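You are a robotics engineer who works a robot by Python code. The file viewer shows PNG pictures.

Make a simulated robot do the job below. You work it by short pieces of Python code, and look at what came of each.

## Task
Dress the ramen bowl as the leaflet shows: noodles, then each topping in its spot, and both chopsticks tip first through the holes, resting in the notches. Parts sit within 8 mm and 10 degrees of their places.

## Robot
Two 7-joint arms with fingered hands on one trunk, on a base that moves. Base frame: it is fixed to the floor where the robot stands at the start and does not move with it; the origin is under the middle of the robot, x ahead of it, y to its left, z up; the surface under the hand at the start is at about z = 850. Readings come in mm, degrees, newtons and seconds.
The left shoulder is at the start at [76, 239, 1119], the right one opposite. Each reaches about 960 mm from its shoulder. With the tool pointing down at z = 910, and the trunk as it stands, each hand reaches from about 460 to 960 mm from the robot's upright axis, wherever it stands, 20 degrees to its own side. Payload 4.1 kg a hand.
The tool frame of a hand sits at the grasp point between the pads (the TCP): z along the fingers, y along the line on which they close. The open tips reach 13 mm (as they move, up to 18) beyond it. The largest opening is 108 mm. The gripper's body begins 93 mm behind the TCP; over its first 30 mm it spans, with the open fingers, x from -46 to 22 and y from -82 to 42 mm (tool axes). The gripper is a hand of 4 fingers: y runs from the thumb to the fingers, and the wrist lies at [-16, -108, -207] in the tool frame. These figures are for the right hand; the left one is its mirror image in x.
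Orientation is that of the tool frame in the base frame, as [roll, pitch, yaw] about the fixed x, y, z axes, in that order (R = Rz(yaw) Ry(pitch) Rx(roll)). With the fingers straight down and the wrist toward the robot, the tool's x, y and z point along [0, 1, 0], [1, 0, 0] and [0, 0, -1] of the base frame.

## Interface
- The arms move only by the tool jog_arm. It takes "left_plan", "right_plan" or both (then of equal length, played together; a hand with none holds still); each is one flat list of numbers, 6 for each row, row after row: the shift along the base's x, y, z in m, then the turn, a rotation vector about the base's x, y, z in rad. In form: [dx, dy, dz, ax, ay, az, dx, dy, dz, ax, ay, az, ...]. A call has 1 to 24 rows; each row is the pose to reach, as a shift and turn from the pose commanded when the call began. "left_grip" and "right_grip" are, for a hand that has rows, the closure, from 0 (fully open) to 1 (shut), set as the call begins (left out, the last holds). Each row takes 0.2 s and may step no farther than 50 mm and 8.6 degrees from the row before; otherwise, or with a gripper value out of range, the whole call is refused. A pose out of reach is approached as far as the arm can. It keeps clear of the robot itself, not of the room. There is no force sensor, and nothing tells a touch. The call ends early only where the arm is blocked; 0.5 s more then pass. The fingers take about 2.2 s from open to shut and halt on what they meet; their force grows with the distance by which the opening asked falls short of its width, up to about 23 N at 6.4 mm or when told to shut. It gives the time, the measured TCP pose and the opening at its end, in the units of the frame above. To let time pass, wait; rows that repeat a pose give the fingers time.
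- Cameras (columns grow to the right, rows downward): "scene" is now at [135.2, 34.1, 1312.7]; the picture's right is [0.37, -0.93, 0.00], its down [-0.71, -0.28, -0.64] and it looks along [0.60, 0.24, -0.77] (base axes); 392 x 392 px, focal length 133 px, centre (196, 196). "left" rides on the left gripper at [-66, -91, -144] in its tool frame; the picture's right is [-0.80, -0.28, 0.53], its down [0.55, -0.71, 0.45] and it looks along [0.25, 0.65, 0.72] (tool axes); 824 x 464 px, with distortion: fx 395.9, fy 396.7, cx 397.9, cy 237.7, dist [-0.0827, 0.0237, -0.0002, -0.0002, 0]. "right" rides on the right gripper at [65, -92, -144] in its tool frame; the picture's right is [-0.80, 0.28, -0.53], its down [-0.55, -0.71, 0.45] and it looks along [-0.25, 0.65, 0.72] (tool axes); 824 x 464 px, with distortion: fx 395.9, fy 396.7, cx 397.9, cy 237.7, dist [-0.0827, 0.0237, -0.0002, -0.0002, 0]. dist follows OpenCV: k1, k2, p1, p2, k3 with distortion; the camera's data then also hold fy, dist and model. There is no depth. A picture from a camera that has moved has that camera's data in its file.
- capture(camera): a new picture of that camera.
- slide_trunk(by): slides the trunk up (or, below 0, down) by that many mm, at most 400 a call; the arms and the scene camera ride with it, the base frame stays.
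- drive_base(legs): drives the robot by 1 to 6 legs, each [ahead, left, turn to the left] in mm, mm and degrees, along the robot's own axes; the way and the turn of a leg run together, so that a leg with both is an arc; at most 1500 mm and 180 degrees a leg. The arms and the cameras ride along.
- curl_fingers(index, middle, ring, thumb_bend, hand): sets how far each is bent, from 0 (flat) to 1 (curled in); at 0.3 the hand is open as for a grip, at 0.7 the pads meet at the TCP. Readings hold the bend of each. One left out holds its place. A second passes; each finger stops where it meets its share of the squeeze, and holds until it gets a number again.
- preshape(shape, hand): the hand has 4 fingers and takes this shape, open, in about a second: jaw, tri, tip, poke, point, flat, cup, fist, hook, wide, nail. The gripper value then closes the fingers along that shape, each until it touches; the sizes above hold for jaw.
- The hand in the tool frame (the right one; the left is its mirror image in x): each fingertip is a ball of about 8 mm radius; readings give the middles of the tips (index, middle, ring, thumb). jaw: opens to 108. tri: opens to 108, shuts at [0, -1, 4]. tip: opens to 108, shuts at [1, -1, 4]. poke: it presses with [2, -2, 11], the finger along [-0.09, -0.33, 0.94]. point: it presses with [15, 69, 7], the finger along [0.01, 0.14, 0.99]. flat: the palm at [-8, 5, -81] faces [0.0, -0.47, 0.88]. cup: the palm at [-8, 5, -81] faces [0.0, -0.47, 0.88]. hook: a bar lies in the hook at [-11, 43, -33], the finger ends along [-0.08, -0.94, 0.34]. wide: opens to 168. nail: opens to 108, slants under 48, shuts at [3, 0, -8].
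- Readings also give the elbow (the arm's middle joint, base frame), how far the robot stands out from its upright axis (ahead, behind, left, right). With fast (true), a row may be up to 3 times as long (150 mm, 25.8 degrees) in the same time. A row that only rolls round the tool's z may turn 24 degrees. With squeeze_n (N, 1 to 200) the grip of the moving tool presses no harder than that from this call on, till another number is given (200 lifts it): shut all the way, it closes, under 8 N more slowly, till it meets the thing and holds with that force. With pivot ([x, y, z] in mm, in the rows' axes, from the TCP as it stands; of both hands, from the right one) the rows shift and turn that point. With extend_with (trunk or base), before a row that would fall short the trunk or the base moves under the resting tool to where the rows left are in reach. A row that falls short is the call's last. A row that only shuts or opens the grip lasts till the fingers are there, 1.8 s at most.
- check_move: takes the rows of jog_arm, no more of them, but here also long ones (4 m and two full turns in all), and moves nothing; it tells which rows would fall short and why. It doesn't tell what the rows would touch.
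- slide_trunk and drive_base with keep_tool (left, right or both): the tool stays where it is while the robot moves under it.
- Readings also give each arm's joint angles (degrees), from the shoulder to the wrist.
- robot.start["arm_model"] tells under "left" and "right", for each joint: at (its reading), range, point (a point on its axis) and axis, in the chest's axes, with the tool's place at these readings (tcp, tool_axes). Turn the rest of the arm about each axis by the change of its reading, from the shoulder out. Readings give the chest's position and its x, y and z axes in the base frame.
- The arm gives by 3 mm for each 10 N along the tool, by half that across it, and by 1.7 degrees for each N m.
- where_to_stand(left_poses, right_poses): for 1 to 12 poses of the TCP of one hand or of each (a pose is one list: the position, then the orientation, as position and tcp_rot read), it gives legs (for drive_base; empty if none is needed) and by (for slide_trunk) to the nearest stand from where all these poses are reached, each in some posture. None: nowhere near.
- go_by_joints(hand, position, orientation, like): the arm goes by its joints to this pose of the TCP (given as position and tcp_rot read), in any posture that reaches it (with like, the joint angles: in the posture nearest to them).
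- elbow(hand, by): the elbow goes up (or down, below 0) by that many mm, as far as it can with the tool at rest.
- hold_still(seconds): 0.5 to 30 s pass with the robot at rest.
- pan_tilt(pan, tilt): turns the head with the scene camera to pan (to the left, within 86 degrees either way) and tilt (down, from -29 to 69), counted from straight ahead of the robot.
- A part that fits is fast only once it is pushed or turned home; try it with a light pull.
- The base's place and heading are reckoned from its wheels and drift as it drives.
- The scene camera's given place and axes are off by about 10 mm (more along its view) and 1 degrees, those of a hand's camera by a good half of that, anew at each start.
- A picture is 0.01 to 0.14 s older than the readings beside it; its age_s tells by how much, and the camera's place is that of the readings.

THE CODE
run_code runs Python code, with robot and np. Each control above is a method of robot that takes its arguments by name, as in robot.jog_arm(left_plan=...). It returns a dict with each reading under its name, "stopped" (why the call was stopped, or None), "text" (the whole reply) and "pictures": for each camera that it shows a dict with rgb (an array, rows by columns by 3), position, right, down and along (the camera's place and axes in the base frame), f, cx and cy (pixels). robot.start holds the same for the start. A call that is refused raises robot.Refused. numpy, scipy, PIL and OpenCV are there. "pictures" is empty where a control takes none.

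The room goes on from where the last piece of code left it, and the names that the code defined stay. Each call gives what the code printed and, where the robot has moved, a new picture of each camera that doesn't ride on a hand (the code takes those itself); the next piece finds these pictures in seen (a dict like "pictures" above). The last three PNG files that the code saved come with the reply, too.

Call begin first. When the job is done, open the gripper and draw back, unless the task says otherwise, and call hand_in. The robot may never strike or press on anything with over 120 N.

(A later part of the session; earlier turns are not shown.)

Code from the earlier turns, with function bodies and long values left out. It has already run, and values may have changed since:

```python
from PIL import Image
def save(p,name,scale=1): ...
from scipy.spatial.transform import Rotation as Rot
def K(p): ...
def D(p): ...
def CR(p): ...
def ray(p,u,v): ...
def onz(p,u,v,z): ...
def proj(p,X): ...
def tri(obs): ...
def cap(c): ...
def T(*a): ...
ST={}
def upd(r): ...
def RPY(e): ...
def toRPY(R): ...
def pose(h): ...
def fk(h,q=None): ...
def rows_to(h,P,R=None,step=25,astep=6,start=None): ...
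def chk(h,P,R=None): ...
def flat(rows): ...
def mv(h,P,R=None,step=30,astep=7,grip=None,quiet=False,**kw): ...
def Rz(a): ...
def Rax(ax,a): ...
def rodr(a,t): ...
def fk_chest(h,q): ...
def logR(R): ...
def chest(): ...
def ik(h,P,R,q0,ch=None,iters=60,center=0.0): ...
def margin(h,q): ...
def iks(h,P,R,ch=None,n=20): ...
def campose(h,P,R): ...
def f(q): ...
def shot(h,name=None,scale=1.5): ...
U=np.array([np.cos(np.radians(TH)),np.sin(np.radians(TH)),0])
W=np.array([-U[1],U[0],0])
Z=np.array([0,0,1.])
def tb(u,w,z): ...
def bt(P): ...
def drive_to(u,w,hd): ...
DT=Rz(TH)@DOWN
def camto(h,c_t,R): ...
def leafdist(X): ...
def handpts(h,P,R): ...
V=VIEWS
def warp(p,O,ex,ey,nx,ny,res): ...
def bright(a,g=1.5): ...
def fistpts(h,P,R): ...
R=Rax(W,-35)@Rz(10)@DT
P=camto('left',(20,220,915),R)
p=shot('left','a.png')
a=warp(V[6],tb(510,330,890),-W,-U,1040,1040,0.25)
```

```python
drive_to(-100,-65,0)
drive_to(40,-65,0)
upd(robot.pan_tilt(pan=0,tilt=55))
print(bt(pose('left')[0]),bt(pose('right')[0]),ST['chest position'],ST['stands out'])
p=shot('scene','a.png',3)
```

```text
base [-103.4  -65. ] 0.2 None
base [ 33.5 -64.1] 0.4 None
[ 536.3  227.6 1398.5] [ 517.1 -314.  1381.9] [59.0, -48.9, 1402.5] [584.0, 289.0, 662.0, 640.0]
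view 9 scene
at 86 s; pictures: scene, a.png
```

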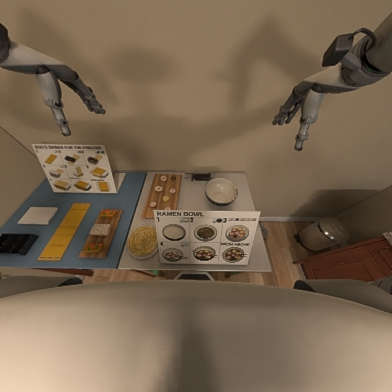

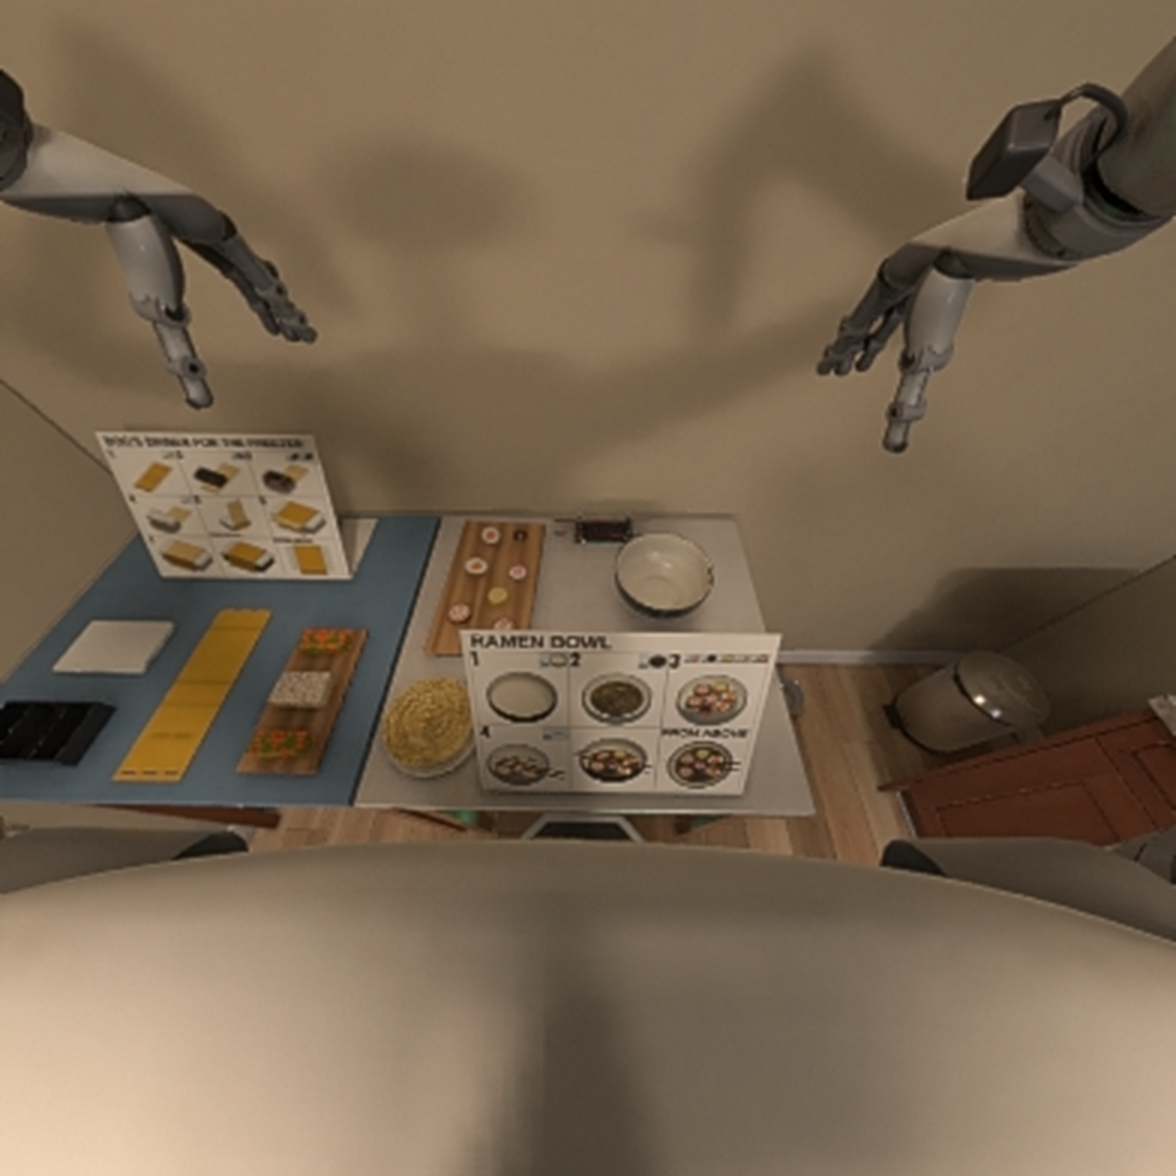

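```python
LF=dict(u0=272,z0=850,u1=432,z1=1128,w0=-322,w1=104);WALL=915
def d_leaf(X):
    t=bt(X);a=np.array([LF['u0'],LF['z0']]);b=np.array([LF['u1'],LF['z1']]);uz=t[...,[0,2]]
    s=np.clip(((uz-a)@(b-a))/((b-a)@(b-a)),0,1)
    d2=((uz-a-s[...,None]*(b-a))**2).sum(-1)
    dw=np.maximum(0,np.maximum(LF['w0']-t[...,1],t[...,1]-LF['w1']))
    return np.sqrt(d2+dw**2)
def spheres(h,P,R,pts):
    s=-1 if h=='left' else 1
    S=[]
    for a,b,r in((pts[1],pts[3],58),(pts[3],pts[5],48)):
        for t in np.linspace(0,1,10):S.append(np.r_[a+(b-a)*t,r])
    S.append(np.r_[pts[5],62]);S.append(np.r_[pts[6],48])
    for x,y,z,r in[(-16,-70,-160,42),(-13,-35,-125,42),(-13,5,-100,40),(65,-92,-150,35),(30,-95,-165,25)]:
        S.append(np.r_[P+R@np.array([x*s,y,z]),r])
    return np.array(S)
def clear(h,q=None,ch=None):
    if q is None:q=ST[h+'_joint angles']
    c,C=ch if ch is not None else chest()
    p,R,pts,_=fk_chest(h,q);S=spheres(h,C@p+c,C@R,pts@C.T+c)
    return round(float((d_leaf(S[:,:3])-S[:,3]).min())),round(float((WALL-bt(S[:,:3])[:,0]-S[:,3]).min()))
def chz(z): c,C=chest();return np.array([c[0],c[1],z]),C
def show(h,t,yaw,zs=(1400,1300),R=None,n=8):
    R=Rz(yaw)@DT if R is None else R
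    for z in zs:
        o=iks(h,tb(*t),R,chz(z),n=n)
        print(h,t,yaw,'trunk',z,'none' if not o else '')
        for q,m,e in o[:3]:print('    ',q.round(),round(m),bt(e).round(),clear(h,q,chz(z)))
show('left',(375,204,860),-25)
show('left',(677,-228,880),-45)
show('left',(677,-228,880),0)
show('left',(820,100,860),0)
show('right',(850,-60,860),0)
show('left',(850,-60,860),0)
```

```text
left (375, 204, 860) -25 trunk 1400 
     [ -26.    5.   16.  117. -141.   68.  131.] 23 [ -44.  204. 1047.] (78, 490)
     [  2.  67. -70. 122. -19. -38.  73.] 22 [ 124.  514. 1225.] (78, 490)
     [-25.  35. -26. 127.  13. -51.   9.] 17 [ -35.  375. 1104.] (78, 490)
left (375, 204, 860) -25 trunk 1300 
     [  -1.   75.  -35.  135. -151.   47. -140.] 9 [ 126.  537. 1181.] (78, 490)
     [ 21.  81. -88. 138. -19. -45.  86.] 6 [ 183.  542. 1227.] (78, 490)
     [ -5.  73. -56. 140.  -4. -48.  60.] 4 [ 100.  531. 1163.] (78, 490)
left (677, -228, 880) -45 trunk 1400 
     [ 52.   5. -74.  63.  31. -43.  35.] 28 [ 416.  129. 1164.] (-20, 185)
     [  73.    5. -103.   44.  -99.   21. -159.] 13 [ 478.   97. 1276.] (75, 185)
     [  43.   -3.  -32.   50. -152.   49.  170.] 2 [ 383.  100. 1135.] (-44, 185)
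left (677, -228, 880) -45 trunk 1300 
     [ 50.   5. -59.  78.  29. -61.  28.] 28 [ 416.  138. 1062.] (-19, 185)
     [  85.   12. -103.   60. -102.   27. -146.] 26 [ 505.  120. 1264.] (85, 185)
left (677, -228, 880) 0 trunk 1400 
     [ 55.  -3. -84.  57.  17. -66.  91.] 20 [ 413.   77. 1175.] (-16, 193)
     [  79.   -5. -106.   43. -125.   49.  -90.] 18 [ 463.   27. 1293.] (55, 193)
left (677, -228, 880) 0 trunk 1300 
     [  90.    3. -103.   59. -120.   56.  -87.] 26 [ 491.   52. 1275.] (63, 193)
     [ 53.  -1. -67.  72.  12. -81.  79.] 22 [ 416.   91. 1073.] (-45, 193)
     [  38.  -17.  -18.   73.  160.   80. -147.] 4 [ 335.   27. 1022.] (-41, 193)
left (820, 100, 860) 0 trunk 1400 
     [  67.   25.  -99.   35. -107.   25. -135.] 33 [ 476.  234. 1269.] (121, 50)
     [ 40.   5. -20.  47.   3. -48.  29.] 28 [ 382.  165. 1125.] (8, 50)
     [ 67. -16.  98.  35. -63. -29. -20.] 7 [ 434.   32. 1229.] (42, 50)
left (820, 100, 860) 0 trunk 1300 
     [ 61.  36. -82.  73.  36. -48.  73.] 59 [ 452.  313. 1170.] (131, 50)
     [  76.   35.  -99.   54. -113.   34. -124.] 48 [ 488.  280. 1250.] (141, 50)
     [ 40.   2.  -8.  64.  -1. -66.  19.] 25 [ 378.  149. 1022.] (-12, 50)
right (850, -60, 860) 0 trunk 1400 none
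right (850, -60, 860) 0 trunk 1300 
     [ 63.   8. -69.  45.  31. -53.  64.] 31 [ 464. -263. 1132.] (-34, 20)
     [ 59.   4. -53.  42.  20. -55.  55.] 27 [ 449. -243. 1111.] (-39, 20)
     [  77.    9.  -94.   24. -106.   39. -134.] 22 [ 493. -244. 1209.] (37, 20)
left (850, -60, 860) 0 trunk 1400 none
left (850, -60, 860) 0 trunk 1300 
     [ 71.  14. -92.  50.  46. -46.  77.] 37 [ 486.  154. 1179.] (27, 20)
     [ 64.  11. -74.  48.  34. -52.  67.] 34 [ 469.  147. 1141.] (-2, 20)
     [  77.   11.  -94.   26. -106.   38. -134.] 24 [ 494.  123. 1212.] (43, 20)
at 86 s; pictures: none, as the robot has not moved
```

```python
drive_to(108,-56,0)
r=upd(robot.slide_trunk(by=20))
print(bt(pose('left')[0]),bt(pose('right')[0]),ST['chest position'],ST['trunk travel left (down, up)'])
show('left',(375,204,860),-25,zs=(1420,))
show('left',(677,-228,880),-45,zs=(1420,))
show('left',(677,-228,880),0,zs=(1420,))
show('right',(677,-228,880),0,zs=(1420,))
show('right',(850,-60,860),0,zs=(1420,1350))
show('left',(850,-60,860),0,zs=(1420,1350))
```

```text
base [106.5 -56.1] 0.2 None
[ 608.9  235.5 1419.1] [ 588.6 -306.4 1399.9] [124.0, -18.2, 1422.4] [-930.0, 10.0]
left (375, 204, 860) -25 trunk 1420 
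     [ -38.    3.   14.  118. -136.   60.  124.] 26 [ -40.  189. 1100.] (78, 490)
     [-24.  55. -49. 124. -17. -36.  50.] 20 [  59.  475. 1202.] (78, 490)
     [-39.   9. -10. 130.  20. -57. -26.] 14 [ -51.  217. 1109.] (78, 490)
left (677, -228, 880) -45 trunk 1420 
     [ 45.   6. -77.  74.  20. -48.  43.] 29 [ 458.  157. 1149.] (1, 185)
     [  76.    5. -107.   59. -128.   26. -122.] 28 [ 554.  100. 1311.] (116, 185)
     [ 34.  -1. -60.  72.  14. -54.  25.] 22 [ 402.  126. 1109.] (-43, 185)
left (677, -228, 880) 0 trunk 1420 
     [ 48.  -2. -85.  67.  10. -73.  95.] 21 [ 458.  100. 1160.] (-16, 193)
     [  79.   -6. -109.   55. -132.   56.  -75.] 17 [ 532.   31. 1312.] (81, 193)
right (677, -228, 880) 0 trunk 1420 
     [ 19.  33. -55. 100.   1. -65.  66.] 44 [ 326. -478. 1113.] (-1, 193)
     [  56.   46.  -89.   96. -158.   56.  -89.] 6 [ 490. -500. 1290.] (66, 193)
right (850, -60, 860) 0 trunk 1420 
     [  70.    8. -104.   31. -119.   33. -113.] 29 [ 546. -244. 1278.] (125, 20)
     [ 48.   5. -64.  45.  12. -49.  68.] 28 [ 476. -262. 1168.] (2, 20)
     [ 43.  -1. -45.  42.  -0. -49.  57.] 22 [ 453. -231. 1151.] (-27, 20)
right (850, -60, 860) 0 trunk 1350 
     [  78.   15. -104.   48. -121.   40. -105.] 38 [ 571. -278. 1269.] (114, 20)
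     [ 55.  15. -75.  64.  22. -58.  77.] 38 [ 513. -317. 1143.] (2, 20)
left (850, -60, 860) 0 trunk 1420 
     [  70.    7. -103.   30. -118.   33. -114.] 28 [ 544.  123. 1276.] (125, 20)
     [ 42. -14.  -9.  35. -24. -44.  40.] 9 [ 432.   50. 1155.] (-31, 20)
     [  78.    1. -143.   28.  -79.   21. -111.] 4 [ 547.   85. 1303.] (147, 20)
left (850, -60, 860) 0 trunk 1350 
     [ 62.  17. -89.  65.  29. -54.  87.] 40 [ 535.  202. 1182.] (77, 20)
     [  78.   15. -103.   47. -120.   40. -106.] 38 [ 569.  158. 1268.] (123, 20)
     [ 50.  11. -63.  61.  16. -60.  68.] 34 [ 492.  181. 1115.] (25, 20)
at 89 s; pictures: scene
```

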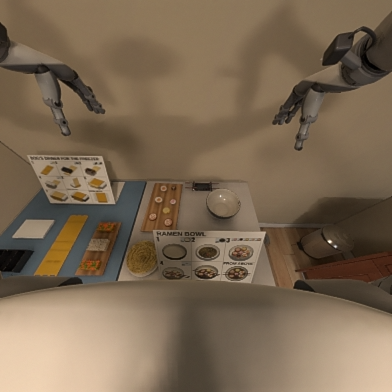

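```python
class Abort(Exception):pass
def interp(p0,R0_,P,R,t):
    return p0+(np.array(P)-p0)*t,Rot.from_rotvec(logR(R@R0_.T)*t).as_matrix()@R0_
def pred(h,P,R):
    p,Rr,_=fk(h);p0,R0_=pose(h)
    q,e,pts=ik(h,np.array(P)+p-p0,R,ST[h+'_joint angles'])
    return q,e,clear(h,q)
def gmv(h,P,R=None,chunk=90,achunk=25,step=30,minc=40,minw=8,quiet=False,**kw):
    P=np.array(P,float)
    ps,Rs=pose(h)
    if R is None:R=Rs
    n=int(max(1,np.ceil(np.linalg.norm(P-ps)/chunk),np.ceil(np.degrees(np.linalg.norm(logR(R@Rs.T)))/achunk)))
    for i in range(n):
        Pi,Ri=interp(ps,Rs,P,R,(i+1)/n)
        q,e,(cl,cw)=pred(h,Pi,Ri)
        if cl<minc+15:
            r=upd(robot.elbow(hand=h,by=50));print('  elbow up ->',bt(ST[h+'_elbow']),cl)
            q,e,(cl,cw)=pred(h,Pi,Ri)
        if cl<minc or cw<minw: raise Abort(f'clearance {cl} {cw} at {bt(Pi)}')
        r=mv(h,Pi,Ri,step=step,quiet=True,**kw)
        pe=np.linalg.norm(pose(h)[0]-Pi)
        if r['stopped'] or pe>8: 
            stat(h);raise Abort(f'stopped {r["stopped"]} err {pe:.1f}')
    if not quiet:stat(h,P,R)
    return r
def yawof(h):
    R=pose(h)[1]@DT.T;return np.degrees(np.arctan2(R[1,0],R[0,0]))
def stat(h,P=None,R=None):
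    p,Rn=pose(h)
    print(h,bt(p),'yaw %.1f'%yawof(h),'' if P is None else 'err '+str(bt(p-P))+' %.1fdeg'%np.degrees(np.linalg.norm(logR(R@Rn.T))),'w',ST[h+'_width'],'q',np.array(ST[h+'_joint angles']).round().astype(int),'elb',bt(ST[h+'_elbow']).round(),'clr',clear(h),'chest',ST['chest position'][2])
def sheet(ps,name,cols=2,g=1.3,scale=1):
    ims=[bright(p['rgb'] if isinstance(p,dict) else p,g) for p in ps]
    while len(ims)%cols:ims.append(np.zeros_like(ims[0]))
    big=np.vstack([np.hstack(ims[i:i+cols]) for i in range(0,len(ims),cols)])
    im=Image.fromarray(big)
    if scale!=1:im=im.resize((int(im.width*scale),int(im.height*scale)),Image.LANCZOS)
    im.save(name)
upd(robot.preshape(shape='fist',hand='left'))
gmv('right',tb(560,-420,1350),DT)
CL=[]
for t,yaw in [((560,260,1200),0),((600,260,1030),0),((680,260,1000),-40),((720,230,1030),-80)]:
    gmv('left',tb(*t),Rz(yaw)@DT);CL.append(shot('left'))
sheet(CL,'a.png')
```

```text
right [ 561.7 -421.8 1349.6] yaw 0.2 err [ 1.7 -1.8 -0.4] 0.3deg w 107.8 q [  66  113  -52  127  -88   60 -139] elb [ 198. -654. 1570.] clr (326, 314) chest 1421.9
left [ 558.8  260.6 1200.3] yaw -0.1 err [-1.2  0.6  0.3] 0.4deg w 0.0 q [  23   88  -18  136 -118   71 -122] elb [ 266.  558. 1424.] clr (208, 316) chest 1422.3
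view 10 left
left [ 599.9  259.8 1029.9] yaw -0.3 err [-0.1 -0.2 -0.1] 0.4deg w 0.0 q [  17   70  -32  122 -142   63 -127] elb [ 279.  533. 1294.] clr (94, 270) chest 1421.5
view 11 left
left [681.3 257.5 998.9] yaw -40.4 err [ 1.3 -2.5 -1.1] 0.4deg w 0.0 q [  90   64 -133   95 -138   -3 -121] elb [ 482.  432. 1508.] clr (178, 185) chest 1426.5
view 12 left
left [ 720.6  228.7 1030.3] yaw -80.0 err [ 0.6 -1.3  0.3] 0.2deg w 0.0 q [  99   48 -145   79 -158  -37 -118] elb [ 541.  338. 1528.] clr (259, 139) chest 1426.5
view 13 left
at 105 s; pictures: scene, a.png
```

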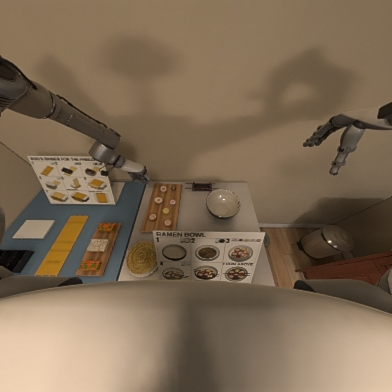

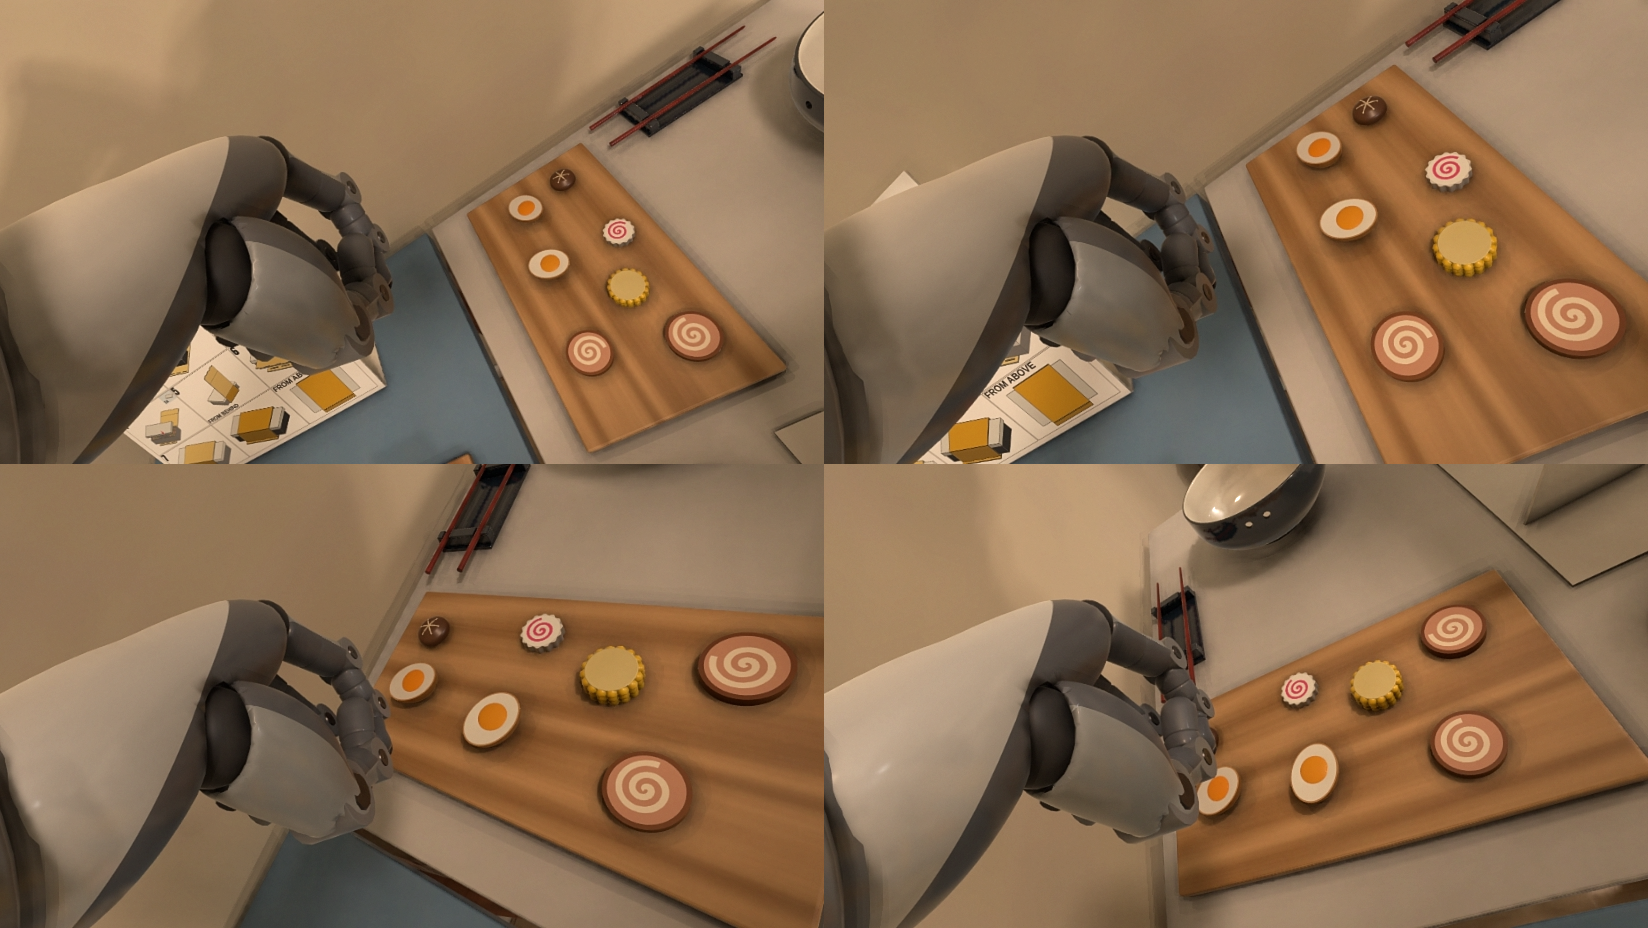

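```python
n0=len(CL)
for t,R in [((740,120,1100),Rz(-60)@Rax(W,20)@DT),((700,150,1050),Rz(-10)@Rax(W,25)@DT),((660,110,1080),Rz(15)@Rax(W,10)@DT),((700,60,1000),Rz(-80)@Rax(W,-10)@DT),((740,-70,1080),Rz(-70)@DT),((740,-100,1130),Rz(-20)@Rax(W,15)@DT)]:
    gmv('left',tb(*t),R);CL.append(shot('left'))
sheet(CL[n0:],'a.png')
```

```text
left [ 729.5  173.1 1063.2] yaw -70.1  w 0.0 q [ 109   40 -147   88 -163  -23  -94] elb [ 550.  274. 1575.] clr (223, 129) chest 1422.4
Traceback (most recent call last):
  File "code28", line 4, in <module>
    gmv('left',tb(*t),R);CL.append(shot('left'))
    ~~~^^^^^^^^^^^^^^^^^
  File "code27", line 24, in gmv
    stat(h);raise Abort(f'stopped {r["stopped"]} err {pe:.1f}')
            ^^^^^^^^^^^^^^^^^^^^^^^^^^^^^^^^^^^^^^^^^^^^^^^^^^^
Abort: stopped None err 65.5
at 107 s; pictures: scene
```

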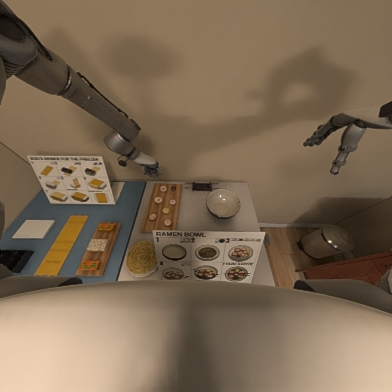

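```python
r=upd(robot.elbow(hand='left',by=-150));print(r['text'][:300]);stat('left')
def mv(h,P,R=None,step=30,astep=7,grip=None,quiet=False,**kw):
    for it in range(4):
        rows=rows_to(h,P,R,step,astep)
        part=rows[:24]
        a={h+'_plan':flat(part)}
        if grip is not None:a[h+'_grip']=grip
        r=upd(robot.jog_arm(**a,**kw))
        if r['stopped'] or len(rows)<=24:break
    ex_=[l for l in r['text'].split('\n') if not l.startswith(('clock','left_','right_','trunk travel','robot x','stands','chest','head pan'))]
    if ex_:print('   msg:',ex_)
    if not quiet or r['stopped']:
        stat(h,np.array(P),R if R is not None else pose(h)[1])
        if r['stopped']:print('STOP',r['stopped'])
    return r
```

```text
clock: 108.1
left_position: [635.5, 397.9, 1063.2]
left_tcp_rot: [-171.0, 0.8, 38.9]
left_width: 0.0
left_shape: fist
left_bend: [0.75, 1.0, 1.0, 0.96]
left_fingertips: [[-8.0, 11.1, -16.8], [11.1, -7.5, -62.0], [27.6, -11.2, -66.6], [-8.5, 19.9, -30.4]]
left_joint angles: [108.7, 39.7, -147.4, 87.6
left [ 729.5  173.1 1063.2] yaw -70.1  w 0.0 q [ 109   40 -147   88 -163  -23  -94] elb [ 550.  274. 1575.] clr (223, 128) chest 1422.4
at 108 s; pictures: scene
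```

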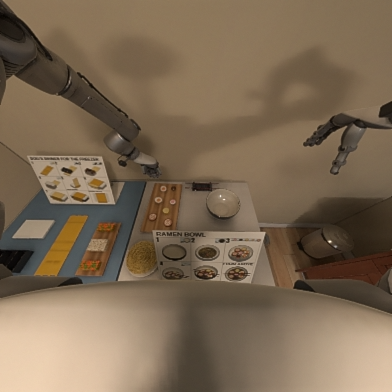

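```python
print(r['text'][-400:])
gmv('left',tb(660,240,1080),Rz(0)@DT)
r=upd(robot.elbow(hand='left',by=-100));stat('left')
CL.append(shot('left'))
```

```text
-61.0, 1.7]]
right_joint angles: [68.9, 112.6, -54.5, 128.0, -89.2, 61.0, -138.4]
right_elbow: [398.6, -554.1, 1570.8]
trunk travel left (down, up): [-930.0, 10.0]
robot x, y, heading: [118.4, -19.2, 18.9]
stands out: [696.0, 289.0, 398.0, 680.0]
chest position: [126.7, -19.0, 1422.4]
chest axes: [[0.9467, 0.322, -0.0036], [-0.322, 0.9467, 0.001], [0.0037, 0.0002, 1.0]]
head pan, tilt: [0.0, 54.9]
   msg: ["left joints allow a turn about the tool's z of: [30.0, -360.0]"]
   msg: ["left joints allow a turn about the tool's z of: [60.0, -340.0]"]
   msg: ["left joints allow a turn about the tool's z of: [80.0, -310.0]"]
left [ 659.7  239.7 1079.8] yaw 0.3 err [-0.3 -0.3 -0.2] 0.4deg w 0.0 q [  93   72 -118  118 -142   43  -85] elb [ 444.  460. 1537.] clr (149, 213) chest 1424.5
left [ 660.6  239.6 1079.6] yaw 0.2  w 0.0 q [  61   78  -76  118 -135   54 -108] elb [ 388.  511. 1431.] clr (150, 212) chest 1421.8
view 14 left
at 115 s; pictures: scene
```

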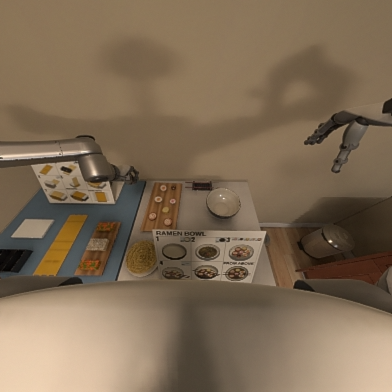

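```python
n0=len(CL)
for t,R in [((700,150,1050),Rz(-10)@Rax(W,25)@DT),((660,130,1100),Rz(15)@Rax(W,10)@DT),((740,120,1100),Rz(-50)@Rax(W,25)@DT),((740,-70,1100),Rz(-55)@Rax(W,10)@DT),((720,-120,1130),Rz(-10)@Rax(W,10)@DT),((700,-60,1000),Rz(-45)@DT)]:
    gmv('left',tb(*t),R);CL.append(shot('left'))
sheet(CL[n0:],'a.png')
```

```text
msg: ["left joints allow a turn about the tool's z of: [20.0, -320.0]"]
   msg: ["left joints allow a turn about the tool's z of: [20.0, -140.0]"]
left [ 697.   150.1 1051.3] yaw -11.7 err [-3.   0.1  1.3] 0.2deg w 0.0 q [  69   56  -81   89 -103   63 -140] elb [ 497.  417. 1395.] clr (216, 133) chest 1423.7
view 15 left
   msg: ["left joints allow a turn about the tool's z of: [30.0, -330.0]"]
   msg: ["left joints allow a turn about the tool's z of: [50.0, -290.0]"]
left [ 660.7  131.5 1098.1] yaw 14.7 err [ 0.7  1.5 -1.9] 0.1deg w 0.0 q [  72   60  -79  113 -124   76  -91] elb [ 487.  431. 1422.] clr (184, 199) chest 1422.5
view 16 left
   msg: ["left joints allow a turn about the tool's z of: [30.0, -330.0]"]
   msg: ["left joints allow a turn about the tool's z of: [10.0, -180.0]"]
   msg: ['left hand out of reach, approached as far as the arm can: row 3 (row 3: joint 7 at its end (1 is at the shoulder); short by 7.0 mm and 6.0 degrees)', "left joints allow a turn about the tool's z of: [0.0, -170.0]"]
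left [ 726.1  122.9 1100.9] yaw -40.0  w 0.0 q [  78   54  -86   85  -91   59 -172] elb [ 517.  392. 1436.] clr (235, 111) chest 1422.7
Traceback (most recent call last):
  File "code31", line 4, in <module>
    gmv('left',tb(*t),R);CL.append(shot('left'))
    ~~~^^^^^^^^^^^^^^^^^
  File "code27", line 24, in gmv
    stat(h);raise Abort(f'stopped {r["stopped"]} err {pe:.1f}')
            ^^^^^^^^^^^^^^^^^^^^^^^^^^^^^^^^^^^^^^^^^^^^^^^^^^^
Abort: stopped None err 14.2
at 124 s; pictures: scene
```

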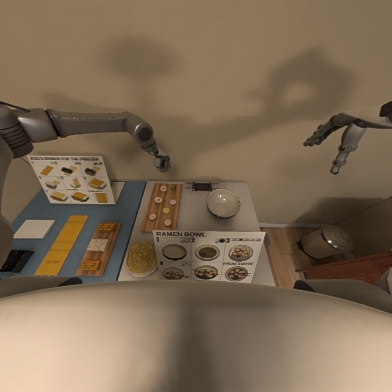

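```python
CL.append(shot('left'))
_mv=mv
def mv(h,P,R=None,step=30,astep=7,grip=None,quiet=False,**kw):
    for it in range(4):
        rows=rows_to(h,P,R,step,astep)
        part=rows[:24]
        a={h+'_plan':flat(part)}
        if grip is not None:a[h+'_grip']=grip
        r=upd(robot.jog_arm(**a,**kw))
        if r['stopped'] or len(rows)<=24:break
    ex_=[l for l in r['text'].split('\n') if not l.startswith(('clock','left_','right_','trunk travel','robot x','stands','chest','head pan')) and 'joints allow' not in l]
    if ex_:print('   msg:',ex_)
    if not quiet or r['stopped']:
        stat(h,np.array(P),R if R is not None else pose(h)[1])
        if r['stopped']:print('STOP',r['stopped'])
    return r
for t,R in [((740,-70,1100),Rz(-40)@DT),((720,-120,1130),Rz(-10)@Rax(W,10)@DT),((700,-60,1000),Rz(-45)@DT)]:
    gmv('left',tb(*t),R);CL.append(shot('left'))
sheet(CL[n0:],'a.png')
```

```text
view 17 left
left [ 740.1  -69.5 1099.1] yaw -40.1 err [ 0.1  0.5 -0.9] 0.5deg w 0.0 q [  78   40  -82   90 -115   46 -144] elb [ 557.  314. 1407.] clr (193, 128) chest 1423.1
view 18 left
left [ 719.2 -119.9 1130.3] yaw -10.6 err [-0.8  0.1  0.3] 0.4deg w 0.0 q [  85   29  -80   86 -116   71 -111] elb [ 581.  230. 1431.] clr (231, 136) chest 1423.1
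view 19 left
left [ 700.9  -58.7 1000.5] yaw -44.7 err [0.9 1.3 0.5] 0.3deg w 0.0 q [  72   38  -89   91 -126   36 -140] elb [ 551.  316. 1361.] clr (120, 166) chest 1423.1
view 20 left
at 132 s; pictures: scene, a.png
```

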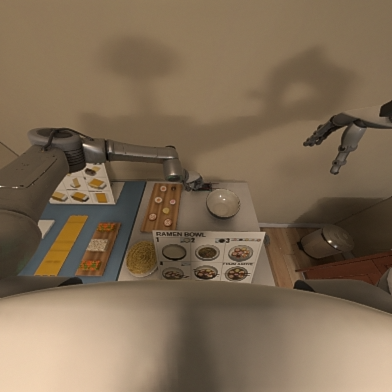

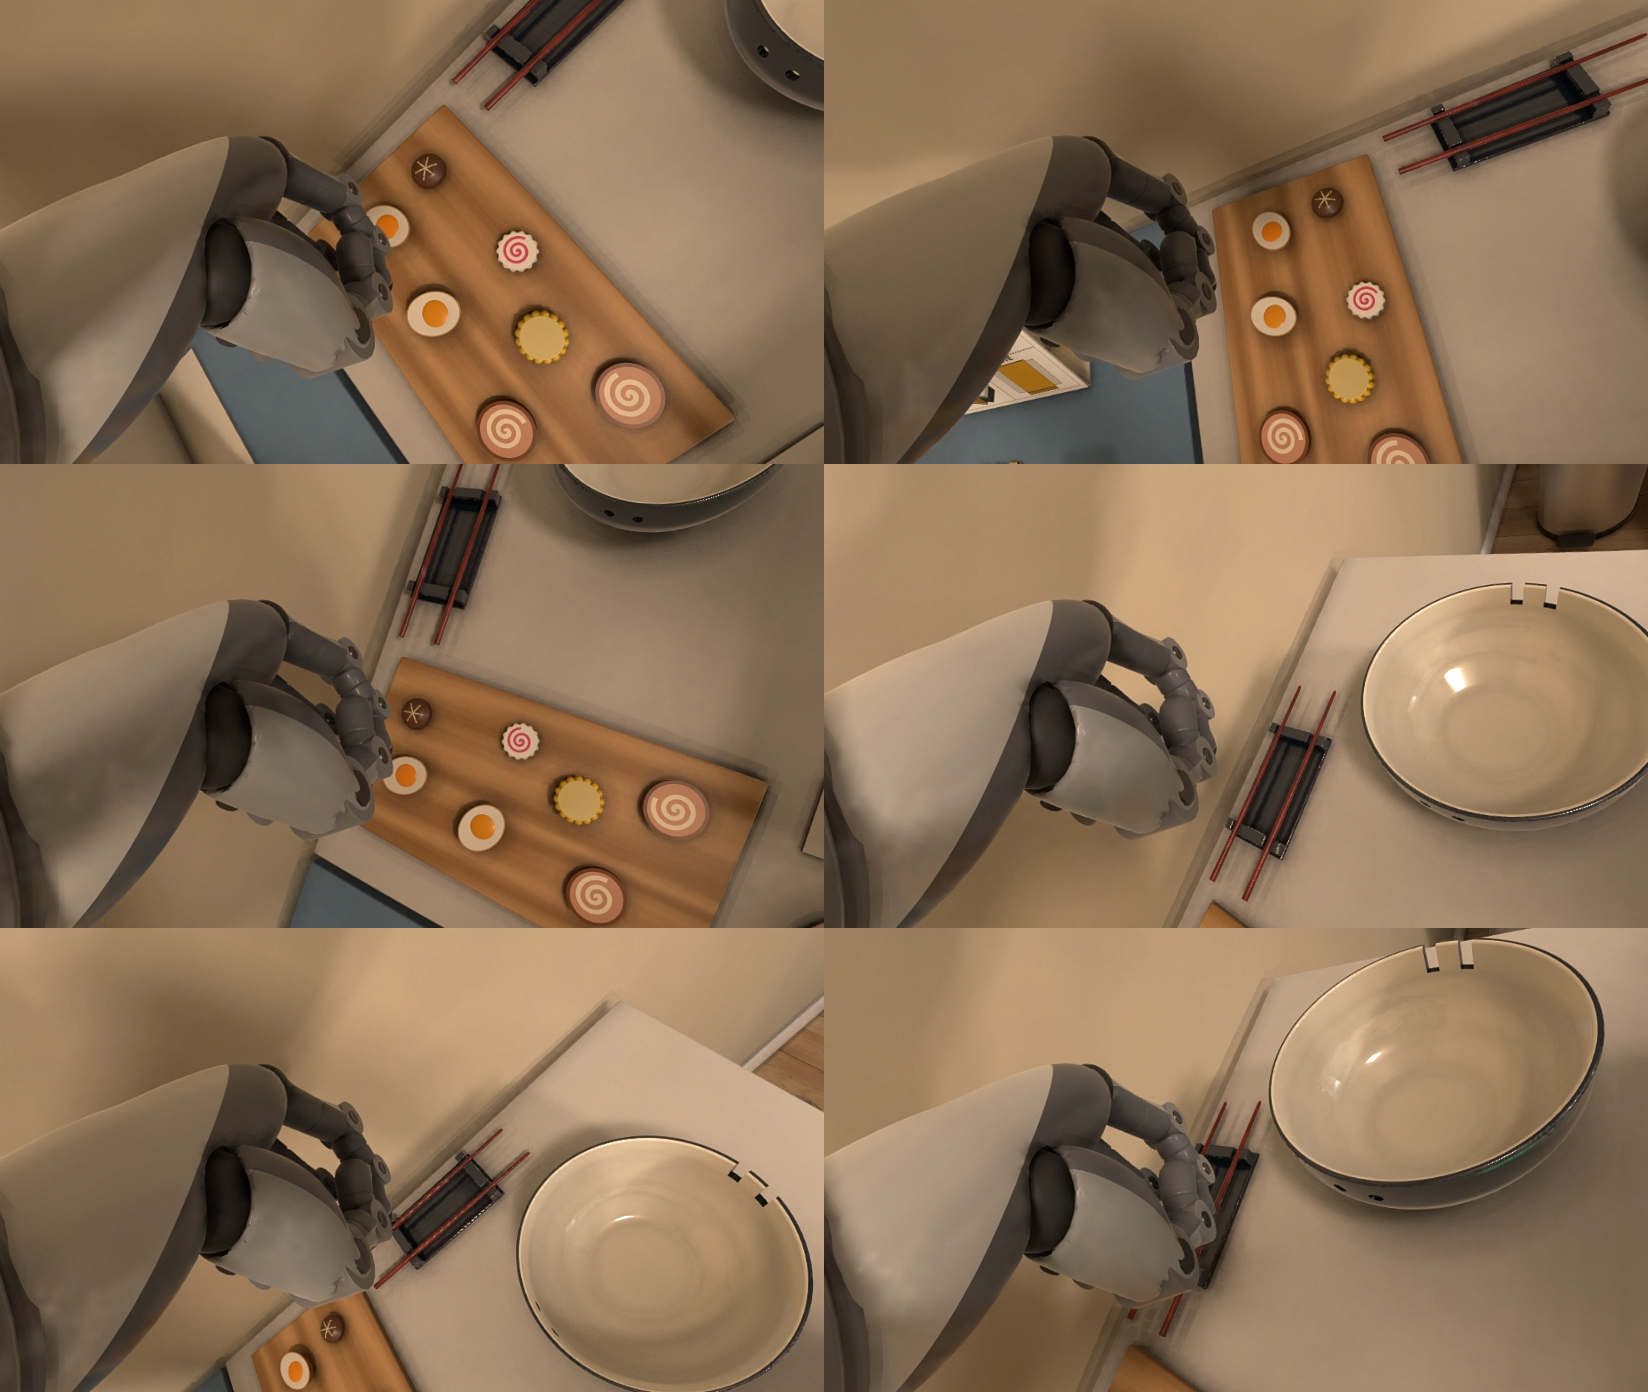

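```python
gmv('left',tb(680,0,1120),Rz(-30)@DT)
gmv('left',tb(580,340,1200),Rz(-10)@DT)
upd(robot.preshape(shape='fist',hand='right'))
CRr=[]
for t,R in [((700,-380,1200),Rz(10)@Rax(W,10)@DT),((700,-390,1030),Rz(40)@DT),((720,-330,1100),Rz(30)@Rax(W,15)@DT),((720,-150,1100),Rz(35)@DT),((700,-20,1030),Rz(40)@DT),((680,20,1100),Rz(5)@Rax(W,15)@DT)]:
    gmv('right',tb(*t),R);CRr.append(shot('right'))
sheet(CRr,'a.png')
```

```text
left [ 678.8   -1.  1118.5] yaw -30.3 err [-1.2 -1.  -1.5] 0.4deg w 0.0 q [  78   52  -82  110 -126   54 -123] elb [ 524.  380. 1430.] clr (159, 188) chest 1422.5
left [ 578.8  340.6 1198.2] yaw -10.0 err [-1.2  0.6 -1.8] 0.1deg w 0.0 q [  71  108  -86  123 -103   34 -148] elb [ 223.  548. 1548.] clr (258, 291) chest 1423.3
right [ 699.3 -379.4 1201.7] yaw 9.8 err [-0.7  0.6  1.7] 0.5deg w 0.0 q [  64   80  -62  103 -100   62 -150] elb [ 383. -631. 1460.] clr (269, 155) chest 1423.2
view 21 right
   msg: ['right hand out of reach, approached as far as the arm can: row 1 (row 1: joint 7 at its end (1 is at the shoulder); short by 16.0 mm and 3.0 degrees)']
right [ 699.6 -384.6 1103.3] yaw 26.9  w 0.0 q [  70   80  -90   99  -92   31 -172] elb [ 387. -626. 1470.] clr (181, 161) chest 1424.7
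Traceback (most recent call last):
  File "code33", line 7, in <module>
    gmv('right',tb(*t),R);CRr.append(shot('right'))
    ~~~^^^^^^^^^^^^^^^^^^
  File "code27", line 24, in gmv
    stat(h);raise Abort(f'stopped {r["stopped"]} err {pe:.1f}')
            ^^^^^^^^^^^^^^^^^^^^^^^^^^^^^^^^^^^^^^^^^^^^^^^^^^^
Abort: stopped None err 73.5
at 148 s; pictures: scene
```

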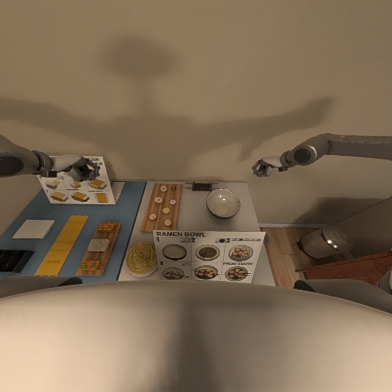

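```python
r=upd(robot.elbow(hand='right',by=-100));stat('right')
for t,R in [((700,-390,1030),Rz(35)@DT),((720,-310,1100),Rz(20)@Rax(W,10)@DT),((720,-150,1100),Rz(35)@DT),((700,-20,1030),Rz(40)@DT),((680,20,1100),Rz(5)@Rax(W,15)@DT)]:
    gmv('right',tb(*t),R);CRr.append(shot('right'))
sheet(CRr,'a.png')
```

```text
right [ 699.5 -384.4 1103.1] yaw 26.9  w 0.0 q [  67   80  -86   99  -93   32 -172] elb [ 384. -627. 1458.] clr (181, 161) chest 1424.7
   msg: ['right hand out of reach, approached as far as the arm can: row 1 (row 1: joint 7 at its end (1 is at the shoulder); short by 19.0 mm and 3.0 degrees)']
right [ 699.4 -386.5 1096.5] yaw 27.4  w 0.0 q [  70   80  -91   99  -91   29 -173] elb [ 388. -628. 1466.] clr (176, 162) chest 1423.3
Traceback (most recent call last):
  File "code34", line 4, in <module>
    gmv('right',tb(*t),R);CRr.append(shot('right'))
    ~~~^^^^^^^^^^^^^^^^^^
  File "code27", line 24, in gmv
    stat(h);raise Abort(f'stopped {r["stopped"]} err {pe:.1f}')
            ^^^^^^^^^^^^^^^^^^^^^^^^^^^^^^^^^^^^^^^^^^^^^^^^^^^
Abort: stopped None err 66.6
at 150 s; pictures: scene
```

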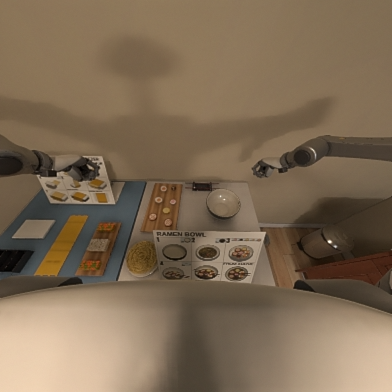

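```python
def swivel(h,P,R,q0=None,ch=None,n=14,dq=9):
    # walk the null space both ways, ignoring limits
    c,C=ch if ch is not None else chest();Pt=C.T@(np.array(P)-c);Rt=C.T@R
    def solve(q):
        for it in range(40):
            p,Rr,pts,axs=fk_chest(h,q);e=np.r_[(Pt-p)/300,logR(Rt@Rr.T)]
            J=np.vstack([np.cross(axs,p-pts).T/300,axs.T])
            if np.linalg.norm(e)<1e-3:break
            d=J.T@np.linalg.solve(J@J.T+1e-3*np.eye(6),e);m=np.abs(d).max()
            q=q+np.degrees(d*min(1,0.3/m))
        return q,J,pts@C.T+c,np.linalg.norm(e)
    q,J,pts,e=solve(np.array(ST[h+'_joint angles'] if q0 is None else q0,float))
    if e>0.01:return []
    out=[(q,pts[3])];N0=np.linalg.svd(J)[2][-1]
    for sg in(1,-1):
        qq=q.copy();N=N0*sg;lst=[]
        for i in range(n):
            qq,J,pts,e=solve(qq+N*dq);N2=np.linalg.svd(J)[2][-1];N=N2*np.sign(N2@N);lst.append((qq,pts[3]))
        out=out+lst if sg==1 else lst[::-1]+out
    return out
def showsw(h,t,R,q0=None,every=2,**k):
    print(h,t)
    for q,e in swivel(h,tb(*t),R,q0,**k)[::every]:print('   ',q.round().astype(int),'m',round(margin(h,q)),bt(e).round(),clear(h,q,k.get('ch')))
showsw('right',(700,-390,1030),Rz(35)@DT,n=12,dq=12)
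showsw('right',(677,-228,900),Rz(0)@DT,n=12,dq=12)
```

```text
right (700, -390, 1030)
    [  74   76 -118  106   12   -8 -282] m -110 [ 410. -615. 1457.] (142, 163)
    [  76   75 -122  103   -4   -5 -265] m -93 [ 417. -610. 1464.] (142, 163)
    [  77   75 -123  100  -20   -2 -248] m -76 [ 420. -607. 1466.] (142, 163)
    [  77   75 -121   96  -36    2 -231] m -59 [ 421. -607. 1465.] (142, 163)
    [  74   75 -116   94  -53    6 -216] m -44 [ 418. -610. 1458.] (142, 164)
    [  69   76 -106   93  -68   11 -204] m -32 [ 408. -617. 1443.] (142, 164)
    [  59   76  -90   92  -79   19 -197] m -25 [ 392. -626. 1415.] (142, 163)
    [  48   75  -73   92  -87   27 -194] m -22 [ 373. -633. 1380.] (142, 164)
    [  36   72  -55   91  -94   35 -195] m -23 [ 353. -634. 1338.] (142, 164)
    [  27   66  -37   91 -101   45 -197] m -25 [ 335. -626. 1289.] (142, 164)
    [  20   57  -21   91 -108   56 -200] m -28 [ 319. -603. 1233.] (142, 164)
    [  16   46   -7   92 -116   67 -206] m -34 [ 309. -565. 1177.] (142, 164)
    [  15   35    6   92 -125   78 -213] m -41 [ 309. -512. 1130.] (129, 164)
right (677, -228, 900)
    [  98    5 -159   99 -164   43   -2] m -12 [ 574. -194. 1439.] (76, 193)
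    [  95   16 -149   99 -160   44  -20] m -2 [ 586. -264. 1442.] (76, 193)
    [  90   26 -137   98 -158   46  -37] m 6 [ 584. -334. 1430.] (76, 193)
    [  82   35 -125   98 -156   49  -54] m 8 [ 569. -400. 1404.] (76, 193)
    [  73   42 -111   99 -156   53  -69] m 8 [ 543. -454. 1368.] (76, 193)
    [  63   46  -96   99 -156   56  -83] m 8 [ 510. -493. 1324.] (76, 193)
    [  51   48  -80   99 -157   59  -96] m 7 [ 470. -517. 1276.] (63, 193)
    [  39   46  -64   99 -159   62 -109] m 5 [ 428. -525. 1226.] (45, 193)
    [  29   41  -48  100 -162   65 -123] m 2 [ 382. -515. 1174.] (21, 193)
    [  19   34  -34  100 -165   68 -137] m -1 [ 336. -487. 1125.] (-1, 193)
    [  12   24  -20  101 -170   69 -152] m -6 [ 294. -438. 1083.] (-18, 193)
    [   7   12   -8  101 -174   70 -167] m -10 [ 261. -372. 1055.] (-43, 193)
    [   4    0    4  102 -179   69 -183] m -15 [ 241. -295. 1044.] (-37, 193)
at 150 s; pictures: none, as the robot has not moved
```

```python
gmv('right',tb(700,-380,1100),Rz(10)@DT)
for t,R in [((690,-370,1020),Rz(12)@DT),((720,-300,1080),Rz(12)@Rax(W,10)@DT),((720,-150,1100),Rz(35)@DT),((700,-20,1030),Rz(40)@DT),((680,20,1100),Rz(5)@Rax(W,15)@DT)]:
    gmv('right',tb(*t),R);CRr.append(shot('right'))
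sheet(CRr,'a.png')
```

```text
right [ 699.9 -378.8 1102.6] yaw 9.9 err [-0.1  1.2  2.6] 0.1deg w 0.0 q [  72   80  -89  107 -121   38 -128] elb [ 393. -621. 1476.] clr (170, 172) chest 1423.3
right [ 691.  -370.1 1016.3] yaw 12.1 err [ 1.  -0.1 -3.7] 0.2deg w 0.0 q [  63   74  -88  104 -133   34 -122] elb [ 407. -616. 1424.] clr (122, 181) chest 1423.3
view 22 right
right [ 720.2 -299.9 1077.4] yaw 11.8 err [ 0.2  0.1 -2.6] 0.3deg w 0.0 q [  75   66  -90   98 -110   47 -134] elb [ 470. -565. 1453.] clr (203, 134) chest 1423.6
view 23 right
right [ 720.2 -151.7 1100.5] yaw 34.9 err [ 0.2 -1.7  0.5] 0.2deg w 0.0 q [  78   55  -88  101 -118   41 -138] elb [ 516. -508. 1440.] clr (176, 147) chest 1424.8
view 24 right
right [ 699.5  -22.7 1031.3] yaw 40.1 err [-0.5 -2.7  1.3] 0.2deg w 0.0 q [  76   35  -88   92 -128   43 -130] elb [ 561. -399. 1378.] clr (127, 166) chest 1421.0
view 25 right
right [ 681.4   20.4 1100.6] yaw 4.2 err [1.4 0.4 0.6] 0.2deg w 0.0 q [  84   25  -82   86 -115   74 -103] elb [ 583. -323. 1416.] clr (201, 168) chest 1421.5
view 26 right
at 162 s; pictures: scene, a.png
```

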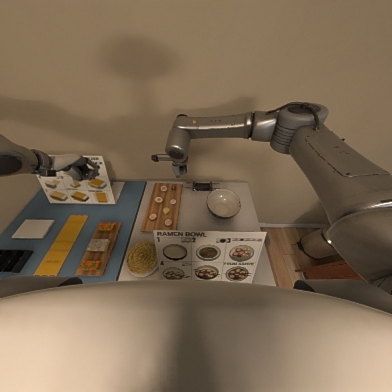

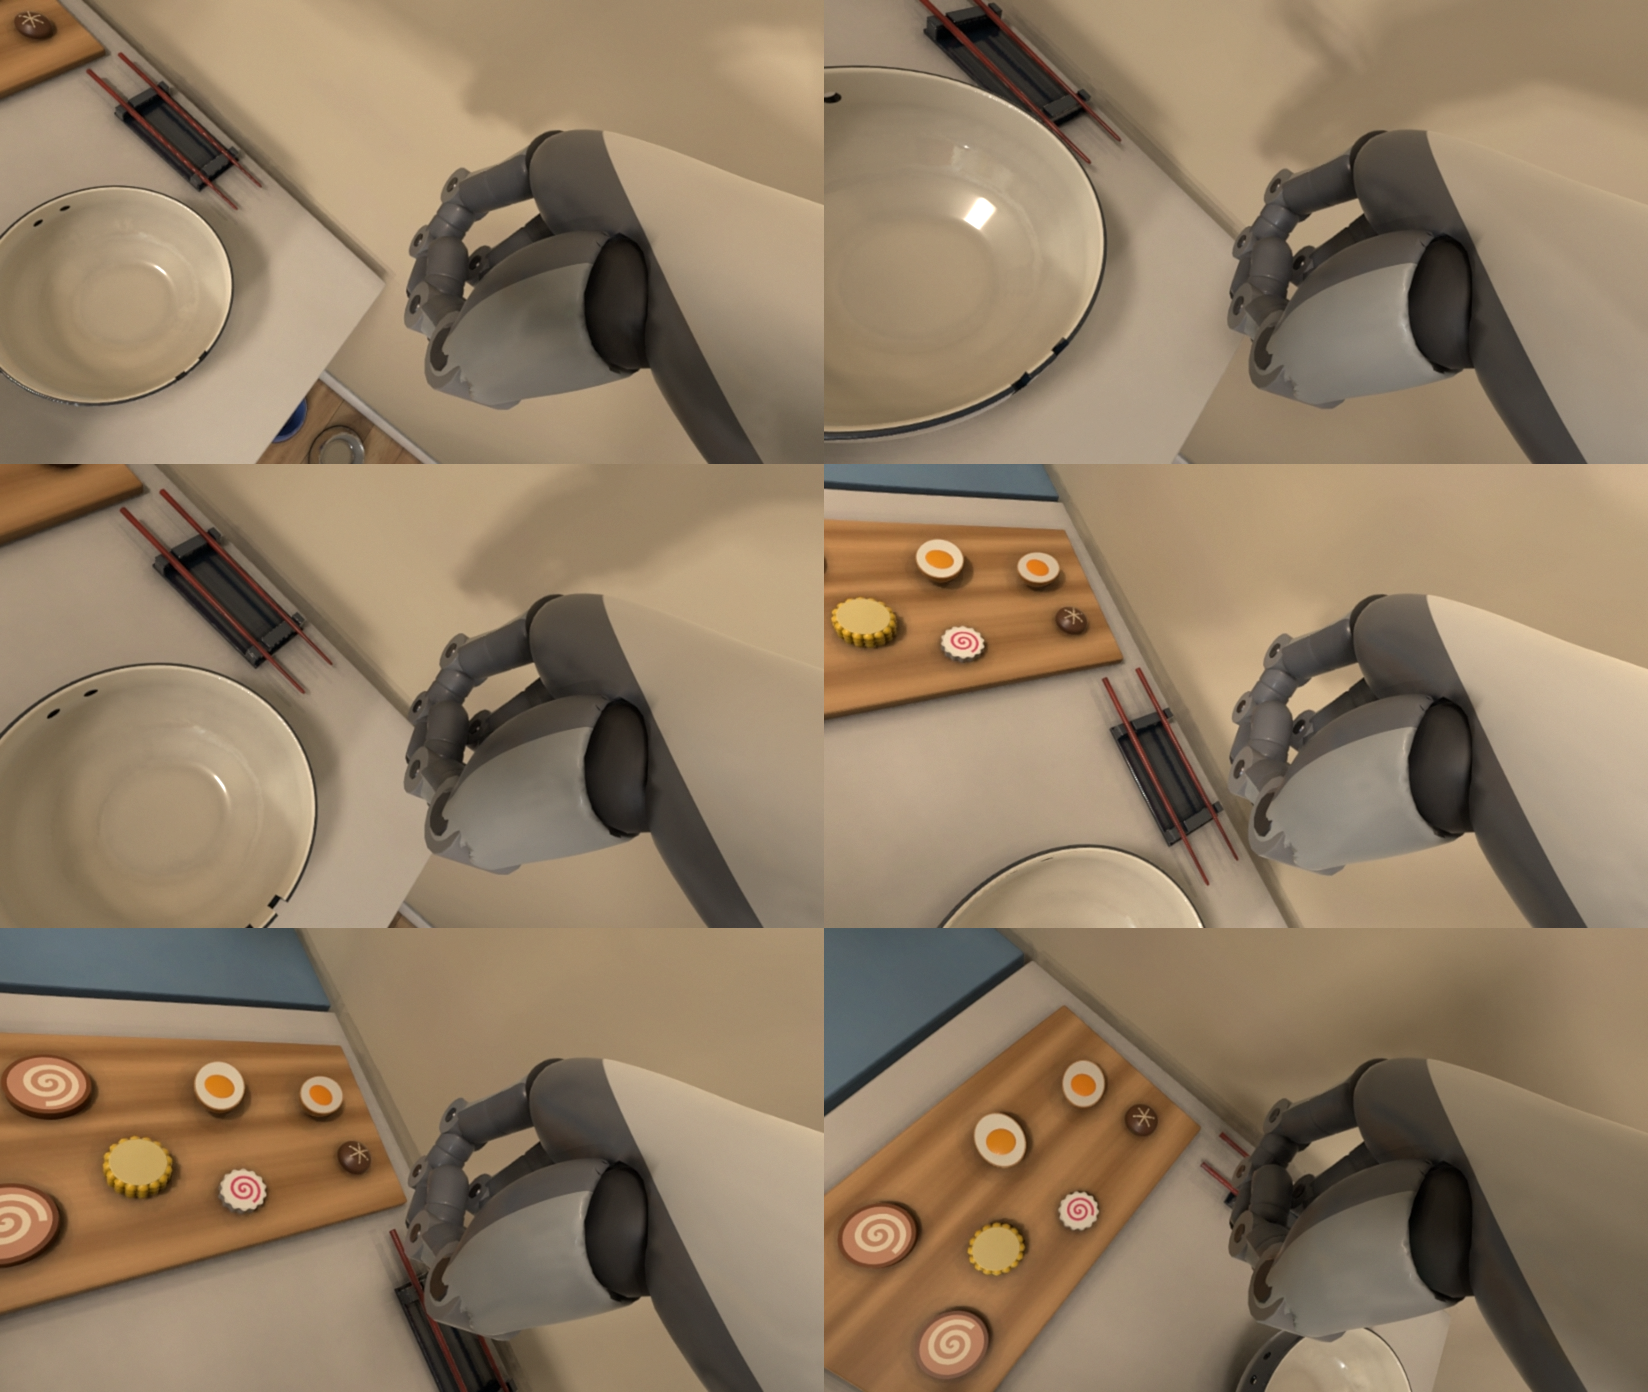

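```python
for t,R in [((660,60,1060),Rz(-25)@Rax(W,10)@DT),((690,70,990),Rz(15)@DT),((730,0,1120),Rz(40)@Rax(W,20)@DT)]:
    gmv('right',tb(*t),R);CRr.append(shot('right'))
gmv('right',tb(620,-400,1220),DT)
F0={}
for n,a,b,c in [('eggA',(1318-824,147),(413,680-464),(526,208)),('eggB',(1349-824,217),(492,717-464),(550,263)),('nar',(1448-824,168),(540,629-464),(618,230)),('corn',(1465-824,242),(612,669-464),(628,285)),('porkA',(1407-824,343),(645,788-464),(590,351)),('porkB',(1574-824,314),(746,664-464),(693,333)),('mush',(1367-824,104),(430,626-464),(561,177))]:
    X,e=tri([(V[11],*a),(V[12],*b),(V[10],*c)]);F0[n]=X;print(n,bt(X),e)
def top(p,c,half,res=0.25,z=None):
    c=bt(c) ; z=c[2] if z is None else z; n=int(2*half/res)
    return warp(p,tb(c[0]+half-res/2,c[1]+half-res/2,z),-W,-U,n,n,res)
ims=[]
CV=CL+CRr
for p in CV:
    ims.append(np.vstack([top(p,F0[n],32,0.7) for n in F0]))
Image.fromarray(bright(np.hstack(ims),1.3)).save('a.png')
print([p['id'] for p in CV])
```

```text
right [ 658.2   59.5 1058.4] yaw -25.3 err [-1.8 -0.5 -1.6] 0.3deg w 0.0 q [  83   13  -84   80 -122   88  -68] elb [ 578. -243. 1382.] clr (156, 206) chest 1421.5
view 27 right
right [689.7  68.6 988.5] yaw 15.1 err [-0.3 -1.4 -1.5] 0.2deg w 0.0 q [  80   15  -94   82 -138   61  -92] elb [ 574. -267. 1360.] clr (107, 180) chest 1423.4
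view 28 right
right [ 731.4    1.1 1121. ] yaw 39.3 err [1.4 1.1 1. ] 0.4deg w 0.0 q [  87   27  -87   71  -91   60 -158] elb [ 584. -329. 1440.] clr (248, 108) chest 1423.5
view 29 right
right [ 618.3 -400.2 1221.1] yaw -0.2 err [-1.7 -0.2  1.1] 0.2deg w 0.0 q [  82   97  -86  125 -113   51 -121] elb [ 300. -650. 1544.] clr (225, 256) chest 1423.1
eggA [792.6 164.  891.3] [1.7, 1.8, 0.3]
eggB [707.4 179.6 887. ] [1.5, 2.4, 0.9]
nar [702.9  91.2 875.5] [2.1, 2.9, 0.8]
corn [637.3 123.5 882. ] [1.2, 2.6, 1.4]
porkA [599.  196.9 871. ] [1.2, 3.0, 1.8]
porkB [564.7 102.2 872. ] [1.3, 2.2, 0.9]
mush [809.8 101.2 883.6] [1.5, 2.1, 0.6]
[10, 11, 12, 13, 14, 15, 16, 17, 18, 19, 20, 21, 22, 23, 24, 25, 26, 27, 28, 29]
at 175 s; pictures: scene, a.png
```

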